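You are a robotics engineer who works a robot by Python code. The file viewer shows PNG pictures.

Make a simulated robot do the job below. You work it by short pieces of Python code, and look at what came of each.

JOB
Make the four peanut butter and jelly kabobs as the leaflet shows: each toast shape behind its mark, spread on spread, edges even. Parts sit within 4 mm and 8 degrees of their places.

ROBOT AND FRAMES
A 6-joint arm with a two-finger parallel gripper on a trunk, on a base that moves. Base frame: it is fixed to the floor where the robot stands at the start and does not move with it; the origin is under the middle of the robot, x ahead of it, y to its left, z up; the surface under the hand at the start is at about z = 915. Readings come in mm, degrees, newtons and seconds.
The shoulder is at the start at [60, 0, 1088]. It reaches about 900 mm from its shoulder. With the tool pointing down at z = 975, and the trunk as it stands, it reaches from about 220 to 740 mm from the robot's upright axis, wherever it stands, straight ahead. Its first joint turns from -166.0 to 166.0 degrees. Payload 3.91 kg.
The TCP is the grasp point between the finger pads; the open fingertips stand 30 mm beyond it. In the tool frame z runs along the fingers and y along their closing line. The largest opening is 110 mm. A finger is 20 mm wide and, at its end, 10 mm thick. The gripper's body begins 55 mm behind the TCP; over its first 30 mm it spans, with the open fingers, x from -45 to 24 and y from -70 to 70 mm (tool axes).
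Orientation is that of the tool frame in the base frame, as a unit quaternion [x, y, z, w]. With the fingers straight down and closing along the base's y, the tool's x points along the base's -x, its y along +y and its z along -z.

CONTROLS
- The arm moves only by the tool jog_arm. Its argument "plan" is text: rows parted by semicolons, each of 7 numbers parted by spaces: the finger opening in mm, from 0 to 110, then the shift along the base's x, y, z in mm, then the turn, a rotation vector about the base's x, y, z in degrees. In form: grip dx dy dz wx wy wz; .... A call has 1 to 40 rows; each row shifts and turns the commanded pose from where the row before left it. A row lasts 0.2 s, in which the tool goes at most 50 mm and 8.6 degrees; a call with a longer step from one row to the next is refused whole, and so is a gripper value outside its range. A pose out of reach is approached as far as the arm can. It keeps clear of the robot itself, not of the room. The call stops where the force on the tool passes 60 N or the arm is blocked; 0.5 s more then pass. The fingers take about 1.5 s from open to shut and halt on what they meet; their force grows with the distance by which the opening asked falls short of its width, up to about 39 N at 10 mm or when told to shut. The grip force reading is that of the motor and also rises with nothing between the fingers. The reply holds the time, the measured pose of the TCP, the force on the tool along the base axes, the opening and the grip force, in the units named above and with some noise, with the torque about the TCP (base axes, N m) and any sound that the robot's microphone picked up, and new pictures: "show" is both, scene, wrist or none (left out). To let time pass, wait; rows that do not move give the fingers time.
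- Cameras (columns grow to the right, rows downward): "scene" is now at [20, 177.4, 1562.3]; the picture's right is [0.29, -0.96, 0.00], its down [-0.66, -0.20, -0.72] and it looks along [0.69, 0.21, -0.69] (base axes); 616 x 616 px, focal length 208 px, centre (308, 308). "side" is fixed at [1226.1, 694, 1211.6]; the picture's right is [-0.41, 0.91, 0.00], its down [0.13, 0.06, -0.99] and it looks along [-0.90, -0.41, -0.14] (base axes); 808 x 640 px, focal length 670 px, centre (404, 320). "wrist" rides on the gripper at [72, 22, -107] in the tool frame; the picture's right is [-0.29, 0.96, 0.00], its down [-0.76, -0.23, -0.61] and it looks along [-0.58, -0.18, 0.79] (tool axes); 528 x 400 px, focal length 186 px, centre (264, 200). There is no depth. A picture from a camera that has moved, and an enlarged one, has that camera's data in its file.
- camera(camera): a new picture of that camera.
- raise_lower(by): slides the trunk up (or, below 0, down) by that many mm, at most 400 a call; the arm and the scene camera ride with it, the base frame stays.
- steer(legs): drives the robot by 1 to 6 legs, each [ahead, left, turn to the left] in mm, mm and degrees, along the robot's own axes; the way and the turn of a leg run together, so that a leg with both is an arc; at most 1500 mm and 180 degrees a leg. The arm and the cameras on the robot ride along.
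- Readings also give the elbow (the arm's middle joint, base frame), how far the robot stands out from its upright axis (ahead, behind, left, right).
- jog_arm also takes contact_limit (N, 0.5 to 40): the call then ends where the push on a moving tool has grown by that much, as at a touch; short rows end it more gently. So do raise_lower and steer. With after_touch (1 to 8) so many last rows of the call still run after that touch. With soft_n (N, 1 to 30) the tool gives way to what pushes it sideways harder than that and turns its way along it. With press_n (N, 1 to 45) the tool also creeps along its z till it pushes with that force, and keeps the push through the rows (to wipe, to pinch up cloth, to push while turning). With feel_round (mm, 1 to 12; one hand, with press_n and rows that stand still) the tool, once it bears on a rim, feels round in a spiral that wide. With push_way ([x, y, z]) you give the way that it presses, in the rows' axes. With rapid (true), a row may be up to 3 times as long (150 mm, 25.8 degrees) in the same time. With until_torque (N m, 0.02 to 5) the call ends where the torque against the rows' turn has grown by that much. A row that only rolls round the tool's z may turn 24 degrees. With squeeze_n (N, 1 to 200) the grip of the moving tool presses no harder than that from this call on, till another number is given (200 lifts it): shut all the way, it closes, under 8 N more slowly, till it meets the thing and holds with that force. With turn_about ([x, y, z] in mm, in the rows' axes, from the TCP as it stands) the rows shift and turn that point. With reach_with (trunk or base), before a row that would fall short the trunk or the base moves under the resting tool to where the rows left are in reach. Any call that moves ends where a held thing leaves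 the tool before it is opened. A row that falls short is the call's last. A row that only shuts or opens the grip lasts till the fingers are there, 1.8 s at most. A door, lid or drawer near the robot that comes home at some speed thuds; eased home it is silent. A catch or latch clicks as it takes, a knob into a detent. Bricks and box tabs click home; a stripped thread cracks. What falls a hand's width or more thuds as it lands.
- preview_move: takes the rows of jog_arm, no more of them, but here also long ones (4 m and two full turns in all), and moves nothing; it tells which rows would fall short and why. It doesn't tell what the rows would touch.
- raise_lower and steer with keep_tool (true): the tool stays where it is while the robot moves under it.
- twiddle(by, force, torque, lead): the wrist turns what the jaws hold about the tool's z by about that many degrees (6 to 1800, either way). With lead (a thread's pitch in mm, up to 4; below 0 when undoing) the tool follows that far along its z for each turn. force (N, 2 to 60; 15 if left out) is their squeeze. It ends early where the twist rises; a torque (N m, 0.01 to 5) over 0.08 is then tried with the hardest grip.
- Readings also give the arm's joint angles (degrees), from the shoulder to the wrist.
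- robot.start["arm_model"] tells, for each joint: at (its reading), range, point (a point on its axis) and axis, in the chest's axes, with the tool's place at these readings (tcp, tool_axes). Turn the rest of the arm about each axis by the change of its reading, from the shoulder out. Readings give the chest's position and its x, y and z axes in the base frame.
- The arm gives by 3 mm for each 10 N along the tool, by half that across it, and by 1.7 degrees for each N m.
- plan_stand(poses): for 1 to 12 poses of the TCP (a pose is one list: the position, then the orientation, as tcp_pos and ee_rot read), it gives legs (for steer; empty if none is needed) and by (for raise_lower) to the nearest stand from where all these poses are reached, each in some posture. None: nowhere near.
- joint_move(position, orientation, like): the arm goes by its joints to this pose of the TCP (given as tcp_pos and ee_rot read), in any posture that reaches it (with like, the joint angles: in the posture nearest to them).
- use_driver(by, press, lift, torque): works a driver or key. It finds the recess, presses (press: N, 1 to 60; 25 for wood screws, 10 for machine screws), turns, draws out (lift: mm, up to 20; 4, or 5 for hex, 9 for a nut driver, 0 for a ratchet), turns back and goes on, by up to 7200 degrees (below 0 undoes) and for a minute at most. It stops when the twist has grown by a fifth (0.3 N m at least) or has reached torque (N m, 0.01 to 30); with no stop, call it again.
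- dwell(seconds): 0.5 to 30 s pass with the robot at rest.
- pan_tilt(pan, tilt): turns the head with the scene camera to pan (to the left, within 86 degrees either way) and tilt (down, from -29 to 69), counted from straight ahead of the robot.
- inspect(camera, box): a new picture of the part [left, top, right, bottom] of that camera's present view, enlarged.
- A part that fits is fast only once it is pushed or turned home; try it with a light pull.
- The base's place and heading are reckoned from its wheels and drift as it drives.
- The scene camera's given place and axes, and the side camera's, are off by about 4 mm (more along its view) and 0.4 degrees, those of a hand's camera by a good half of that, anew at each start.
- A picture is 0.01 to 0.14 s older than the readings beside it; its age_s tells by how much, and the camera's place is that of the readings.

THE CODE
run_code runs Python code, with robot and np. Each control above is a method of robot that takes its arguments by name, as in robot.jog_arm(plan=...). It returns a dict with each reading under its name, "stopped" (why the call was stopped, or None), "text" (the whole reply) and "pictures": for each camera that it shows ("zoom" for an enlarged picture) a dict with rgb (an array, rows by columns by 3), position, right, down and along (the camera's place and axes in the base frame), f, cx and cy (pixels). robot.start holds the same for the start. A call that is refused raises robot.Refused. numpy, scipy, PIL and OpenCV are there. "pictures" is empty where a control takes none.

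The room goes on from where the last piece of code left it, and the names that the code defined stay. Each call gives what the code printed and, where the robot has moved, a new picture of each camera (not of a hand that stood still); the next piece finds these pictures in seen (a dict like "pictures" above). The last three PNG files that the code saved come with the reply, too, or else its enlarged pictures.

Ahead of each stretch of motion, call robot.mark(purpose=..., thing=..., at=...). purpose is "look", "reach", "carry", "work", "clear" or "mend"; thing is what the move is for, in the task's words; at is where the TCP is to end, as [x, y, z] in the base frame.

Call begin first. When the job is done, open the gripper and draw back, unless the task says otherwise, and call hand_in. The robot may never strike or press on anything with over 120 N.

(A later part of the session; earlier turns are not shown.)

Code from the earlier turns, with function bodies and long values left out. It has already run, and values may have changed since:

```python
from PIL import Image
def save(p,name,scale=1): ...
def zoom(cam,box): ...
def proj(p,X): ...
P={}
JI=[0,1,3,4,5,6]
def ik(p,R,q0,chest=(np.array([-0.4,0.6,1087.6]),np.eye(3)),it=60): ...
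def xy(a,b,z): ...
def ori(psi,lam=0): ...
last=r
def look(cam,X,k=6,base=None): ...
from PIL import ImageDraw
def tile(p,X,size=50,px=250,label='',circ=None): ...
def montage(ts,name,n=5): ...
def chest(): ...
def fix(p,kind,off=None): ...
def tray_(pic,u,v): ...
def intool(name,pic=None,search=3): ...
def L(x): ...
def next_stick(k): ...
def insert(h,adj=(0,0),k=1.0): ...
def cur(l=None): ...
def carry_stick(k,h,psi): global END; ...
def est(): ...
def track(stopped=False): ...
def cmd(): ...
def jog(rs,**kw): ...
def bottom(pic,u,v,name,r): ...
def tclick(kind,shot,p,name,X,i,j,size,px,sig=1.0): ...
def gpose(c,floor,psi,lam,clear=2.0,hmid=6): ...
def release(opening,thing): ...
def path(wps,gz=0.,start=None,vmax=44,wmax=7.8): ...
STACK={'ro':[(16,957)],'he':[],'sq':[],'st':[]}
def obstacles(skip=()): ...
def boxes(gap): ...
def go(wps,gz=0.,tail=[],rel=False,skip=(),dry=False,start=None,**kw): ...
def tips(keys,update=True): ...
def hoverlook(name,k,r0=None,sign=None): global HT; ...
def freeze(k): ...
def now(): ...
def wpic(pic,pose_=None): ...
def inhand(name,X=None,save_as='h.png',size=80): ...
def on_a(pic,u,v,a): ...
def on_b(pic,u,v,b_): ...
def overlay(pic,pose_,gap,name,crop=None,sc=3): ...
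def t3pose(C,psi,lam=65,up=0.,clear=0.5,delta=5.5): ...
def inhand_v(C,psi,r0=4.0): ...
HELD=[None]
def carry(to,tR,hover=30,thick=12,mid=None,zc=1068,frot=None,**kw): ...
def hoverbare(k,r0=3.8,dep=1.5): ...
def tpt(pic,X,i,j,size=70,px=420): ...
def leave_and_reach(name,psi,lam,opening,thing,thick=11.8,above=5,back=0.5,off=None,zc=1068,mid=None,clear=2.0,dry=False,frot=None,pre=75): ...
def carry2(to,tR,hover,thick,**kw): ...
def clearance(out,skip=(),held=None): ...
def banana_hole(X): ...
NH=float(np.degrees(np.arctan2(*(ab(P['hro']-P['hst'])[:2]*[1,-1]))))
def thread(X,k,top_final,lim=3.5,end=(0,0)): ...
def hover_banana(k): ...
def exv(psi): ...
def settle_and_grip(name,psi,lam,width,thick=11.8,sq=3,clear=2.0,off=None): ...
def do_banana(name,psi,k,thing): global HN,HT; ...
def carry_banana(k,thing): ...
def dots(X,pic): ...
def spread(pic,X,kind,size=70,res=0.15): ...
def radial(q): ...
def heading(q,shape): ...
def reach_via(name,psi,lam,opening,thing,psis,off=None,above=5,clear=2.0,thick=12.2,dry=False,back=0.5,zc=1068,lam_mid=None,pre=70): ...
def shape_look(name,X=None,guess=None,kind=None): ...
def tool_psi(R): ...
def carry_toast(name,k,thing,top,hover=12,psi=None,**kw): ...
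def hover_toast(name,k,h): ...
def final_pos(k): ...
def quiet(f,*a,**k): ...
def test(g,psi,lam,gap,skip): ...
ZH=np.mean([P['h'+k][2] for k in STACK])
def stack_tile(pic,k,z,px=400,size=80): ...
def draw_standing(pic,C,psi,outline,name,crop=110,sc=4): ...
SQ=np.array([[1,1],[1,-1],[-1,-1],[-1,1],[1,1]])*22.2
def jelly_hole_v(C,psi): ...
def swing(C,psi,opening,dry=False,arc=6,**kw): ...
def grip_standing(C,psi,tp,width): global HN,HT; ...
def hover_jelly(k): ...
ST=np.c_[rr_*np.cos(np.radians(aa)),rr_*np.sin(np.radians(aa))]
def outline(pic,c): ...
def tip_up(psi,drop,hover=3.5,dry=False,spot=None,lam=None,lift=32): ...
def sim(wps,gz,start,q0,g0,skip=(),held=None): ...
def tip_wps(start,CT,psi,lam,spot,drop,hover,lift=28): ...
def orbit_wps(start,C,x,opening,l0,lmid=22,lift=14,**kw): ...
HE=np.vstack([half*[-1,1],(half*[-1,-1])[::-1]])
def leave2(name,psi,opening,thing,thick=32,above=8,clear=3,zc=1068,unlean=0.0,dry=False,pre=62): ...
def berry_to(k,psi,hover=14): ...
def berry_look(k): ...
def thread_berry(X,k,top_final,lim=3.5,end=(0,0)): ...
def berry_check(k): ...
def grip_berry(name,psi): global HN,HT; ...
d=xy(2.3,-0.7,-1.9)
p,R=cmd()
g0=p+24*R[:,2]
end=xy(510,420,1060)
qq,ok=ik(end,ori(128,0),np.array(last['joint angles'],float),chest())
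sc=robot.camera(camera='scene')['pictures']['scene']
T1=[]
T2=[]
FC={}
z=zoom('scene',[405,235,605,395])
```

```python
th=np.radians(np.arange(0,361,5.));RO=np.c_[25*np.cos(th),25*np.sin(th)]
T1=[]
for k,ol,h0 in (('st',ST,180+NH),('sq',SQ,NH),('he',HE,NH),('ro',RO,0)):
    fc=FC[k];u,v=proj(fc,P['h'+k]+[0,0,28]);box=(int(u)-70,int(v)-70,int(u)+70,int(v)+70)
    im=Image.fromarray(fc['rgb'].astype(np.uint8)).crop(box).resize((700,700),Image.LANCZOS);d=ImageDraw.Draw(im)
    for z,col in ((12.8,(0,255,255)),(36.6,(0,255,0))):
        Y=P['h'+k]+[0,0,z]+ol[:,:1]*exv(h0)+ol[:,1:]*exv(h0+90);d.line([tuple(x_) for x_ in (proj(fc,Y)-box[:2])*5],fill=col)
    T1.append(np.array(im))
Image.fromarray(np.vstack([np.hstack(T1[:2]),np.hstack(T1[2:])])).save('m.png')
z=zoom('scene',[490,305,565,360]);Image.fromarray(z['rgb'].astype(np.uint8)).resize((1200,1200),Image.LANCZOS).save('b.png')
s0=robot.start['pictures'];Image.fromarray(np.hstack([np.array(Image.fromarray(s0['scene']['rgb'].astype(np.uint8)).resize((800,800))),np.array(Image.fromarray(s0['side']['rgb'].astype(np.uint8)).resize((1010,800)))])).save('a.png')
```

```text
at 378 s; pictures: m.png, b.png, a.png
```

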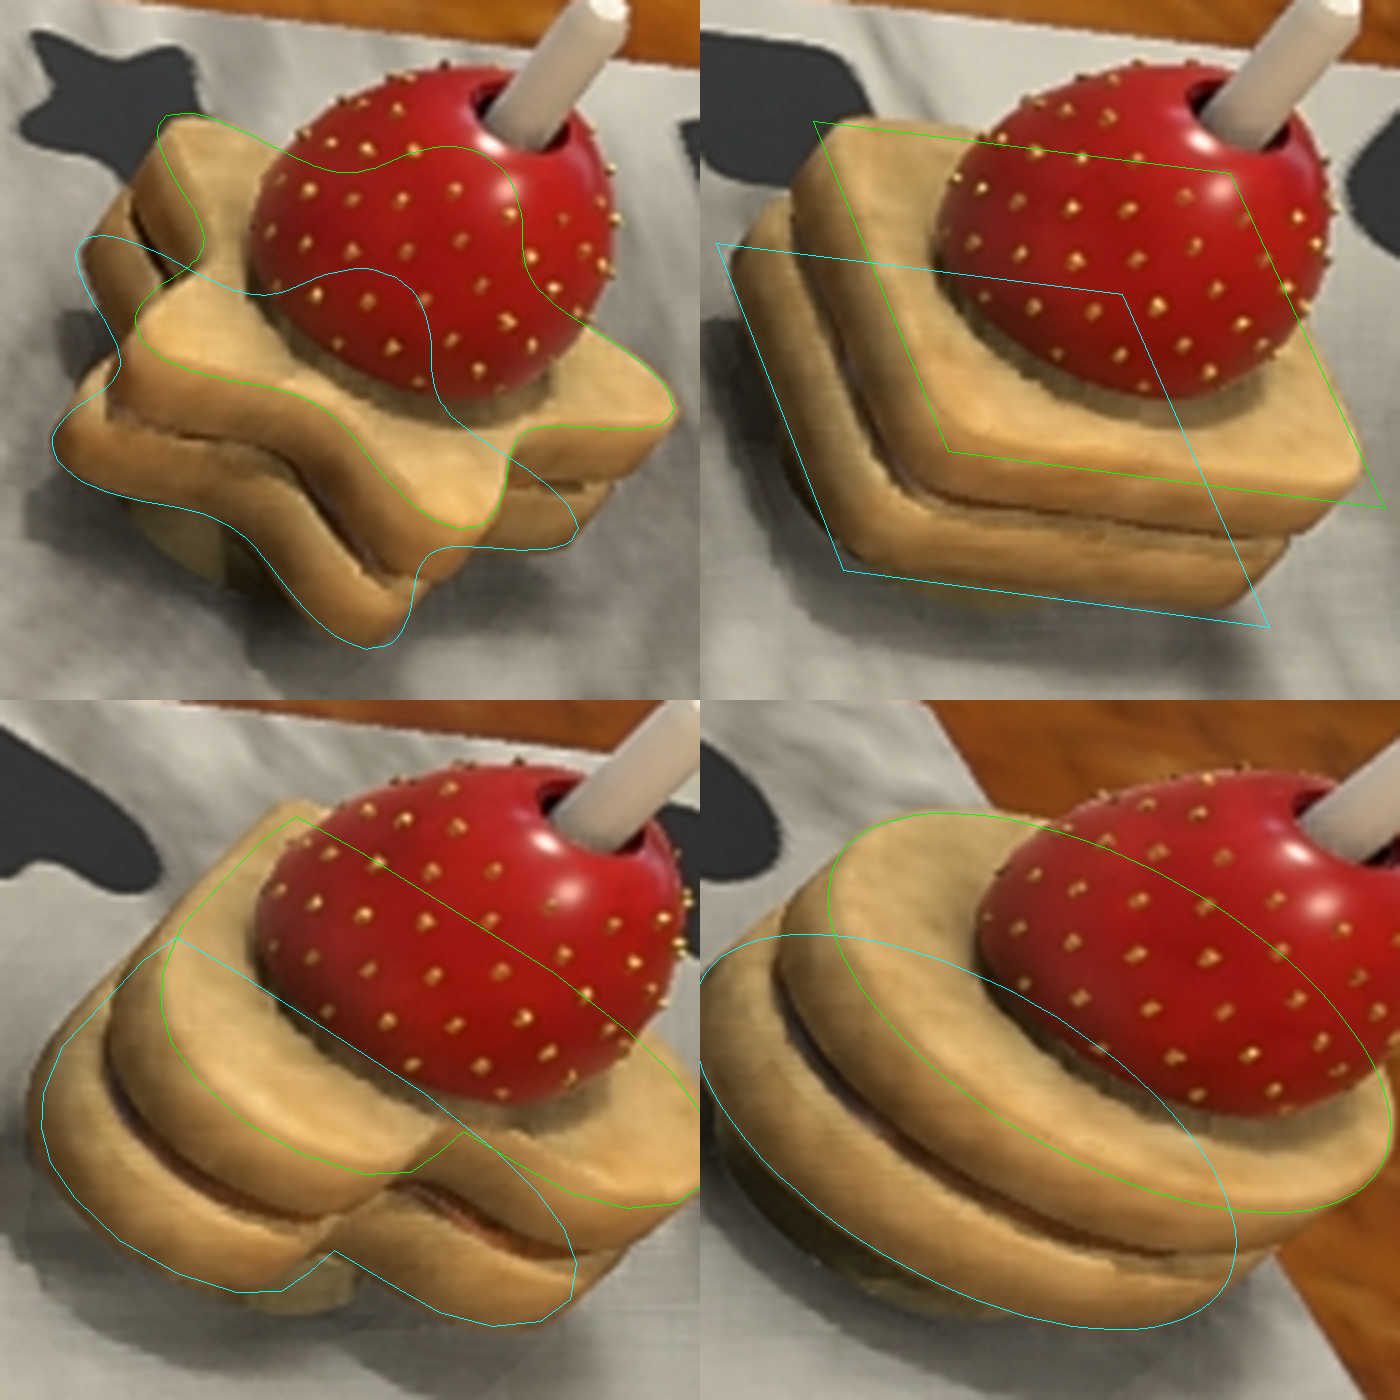

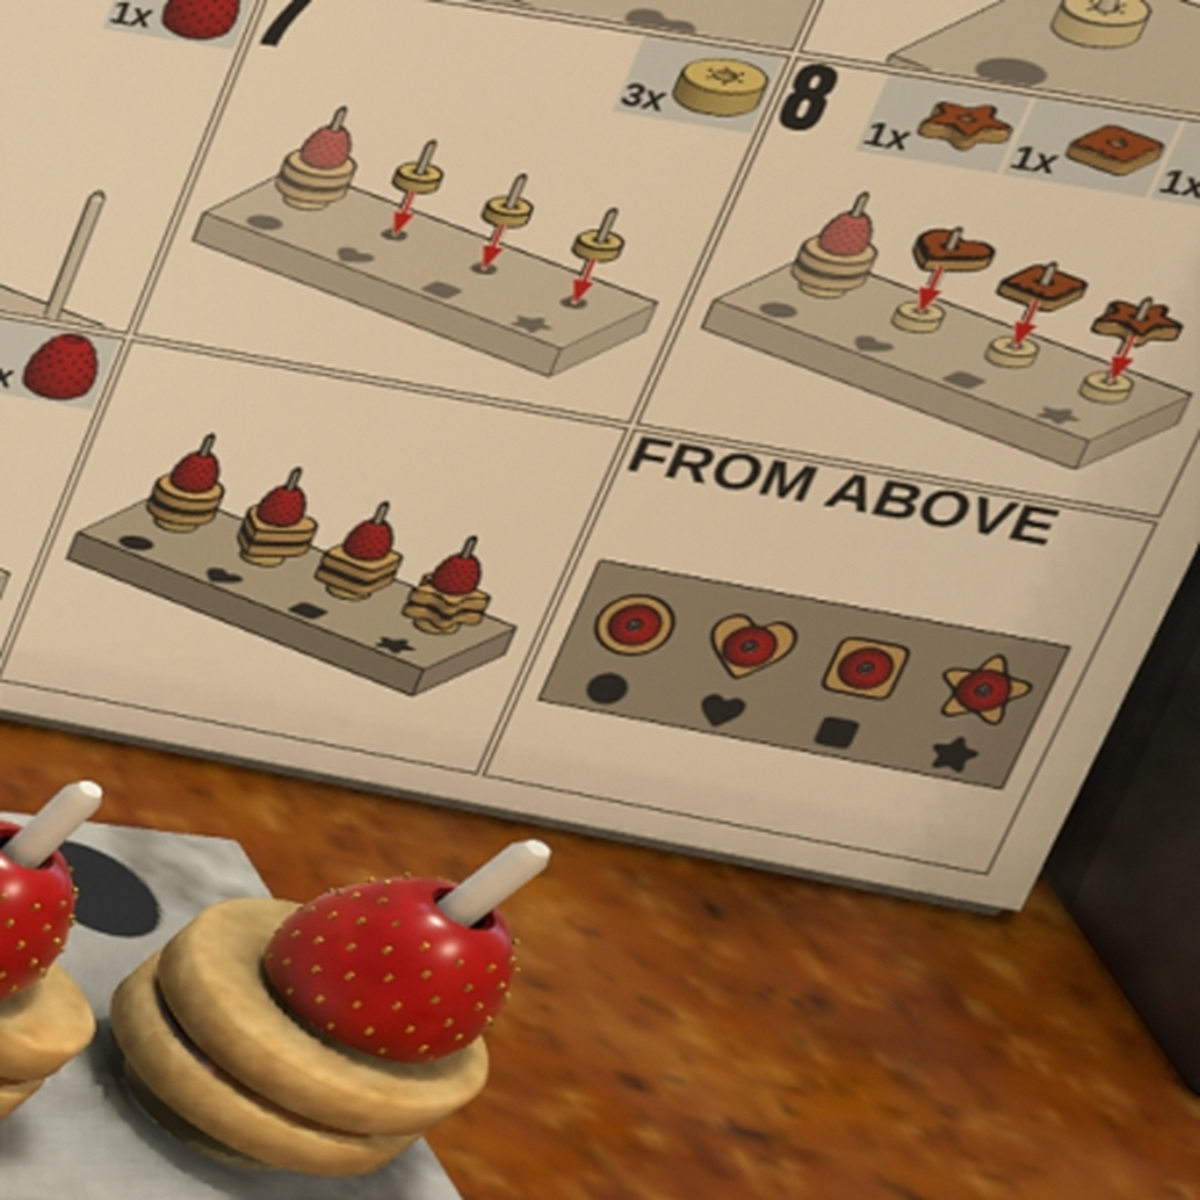

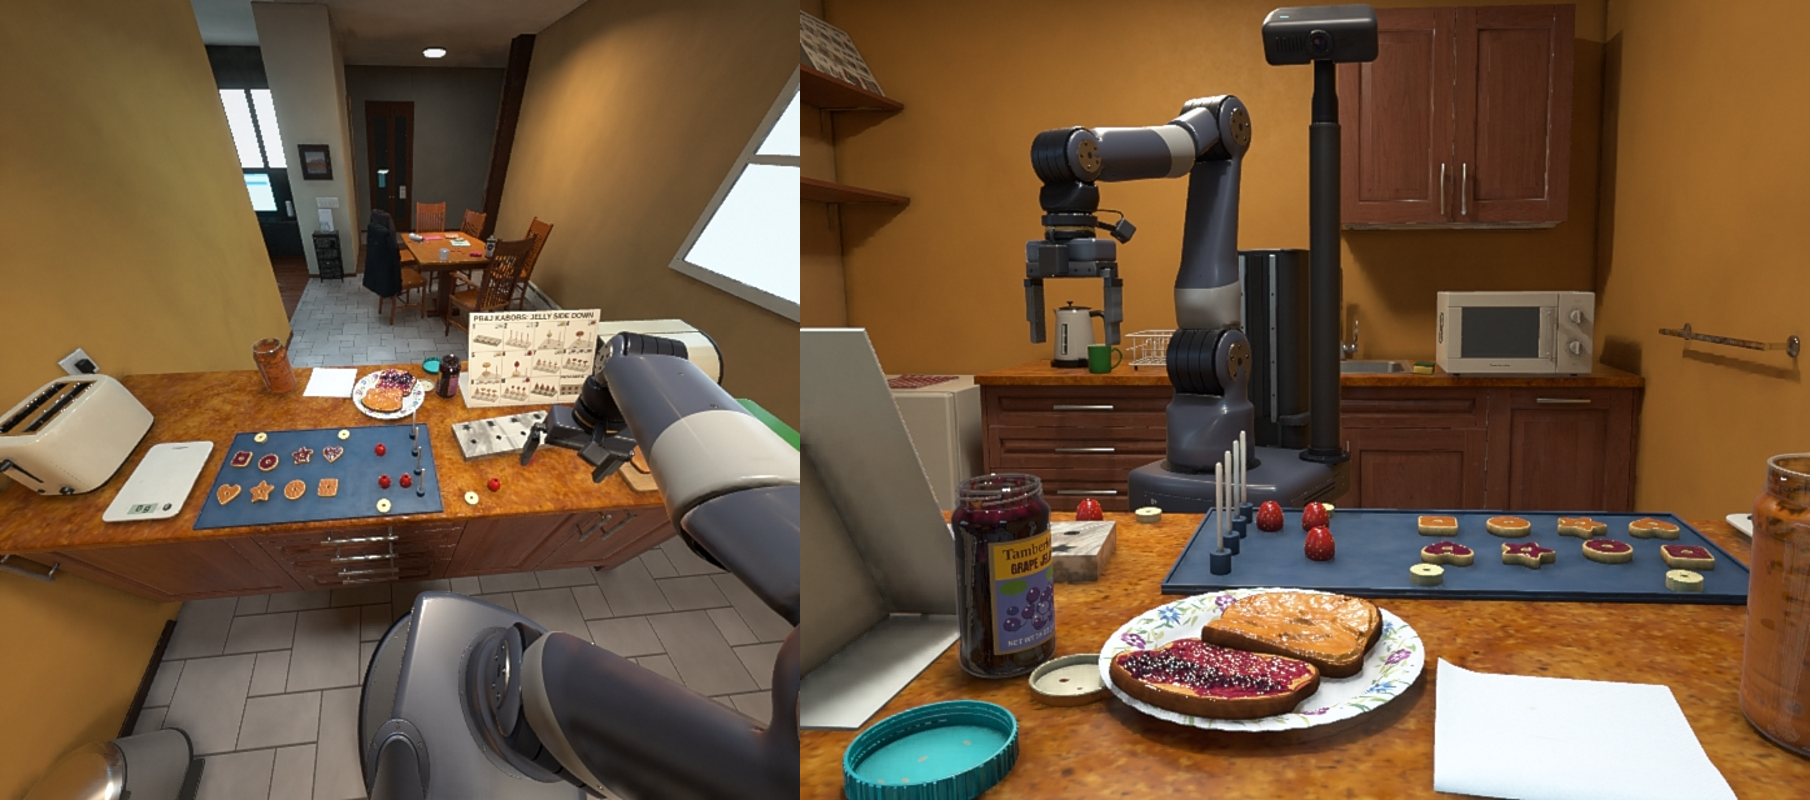

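```python
fc=fix(look('scene',xy(455,-200,915.8),k=4),'c');X=xy(455,-200,915.8)
montage([tile(s0['wrist'],X,260,520,'start wrist'),tile(s0['scene'],X,260,520,'start scene'),tile(fc,X,260,520,'now')],'m.png',3)
```

```text
at 378 s; pictures: m.png
```

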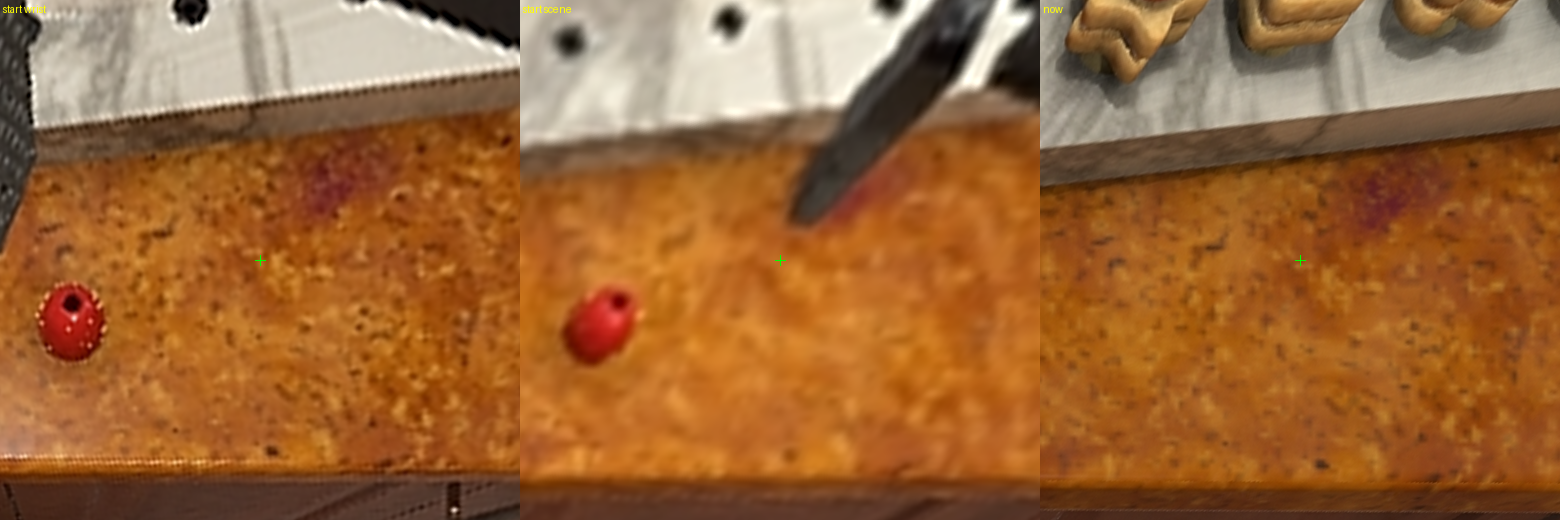

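Request:
hand_in()

```text
Handed in.
```

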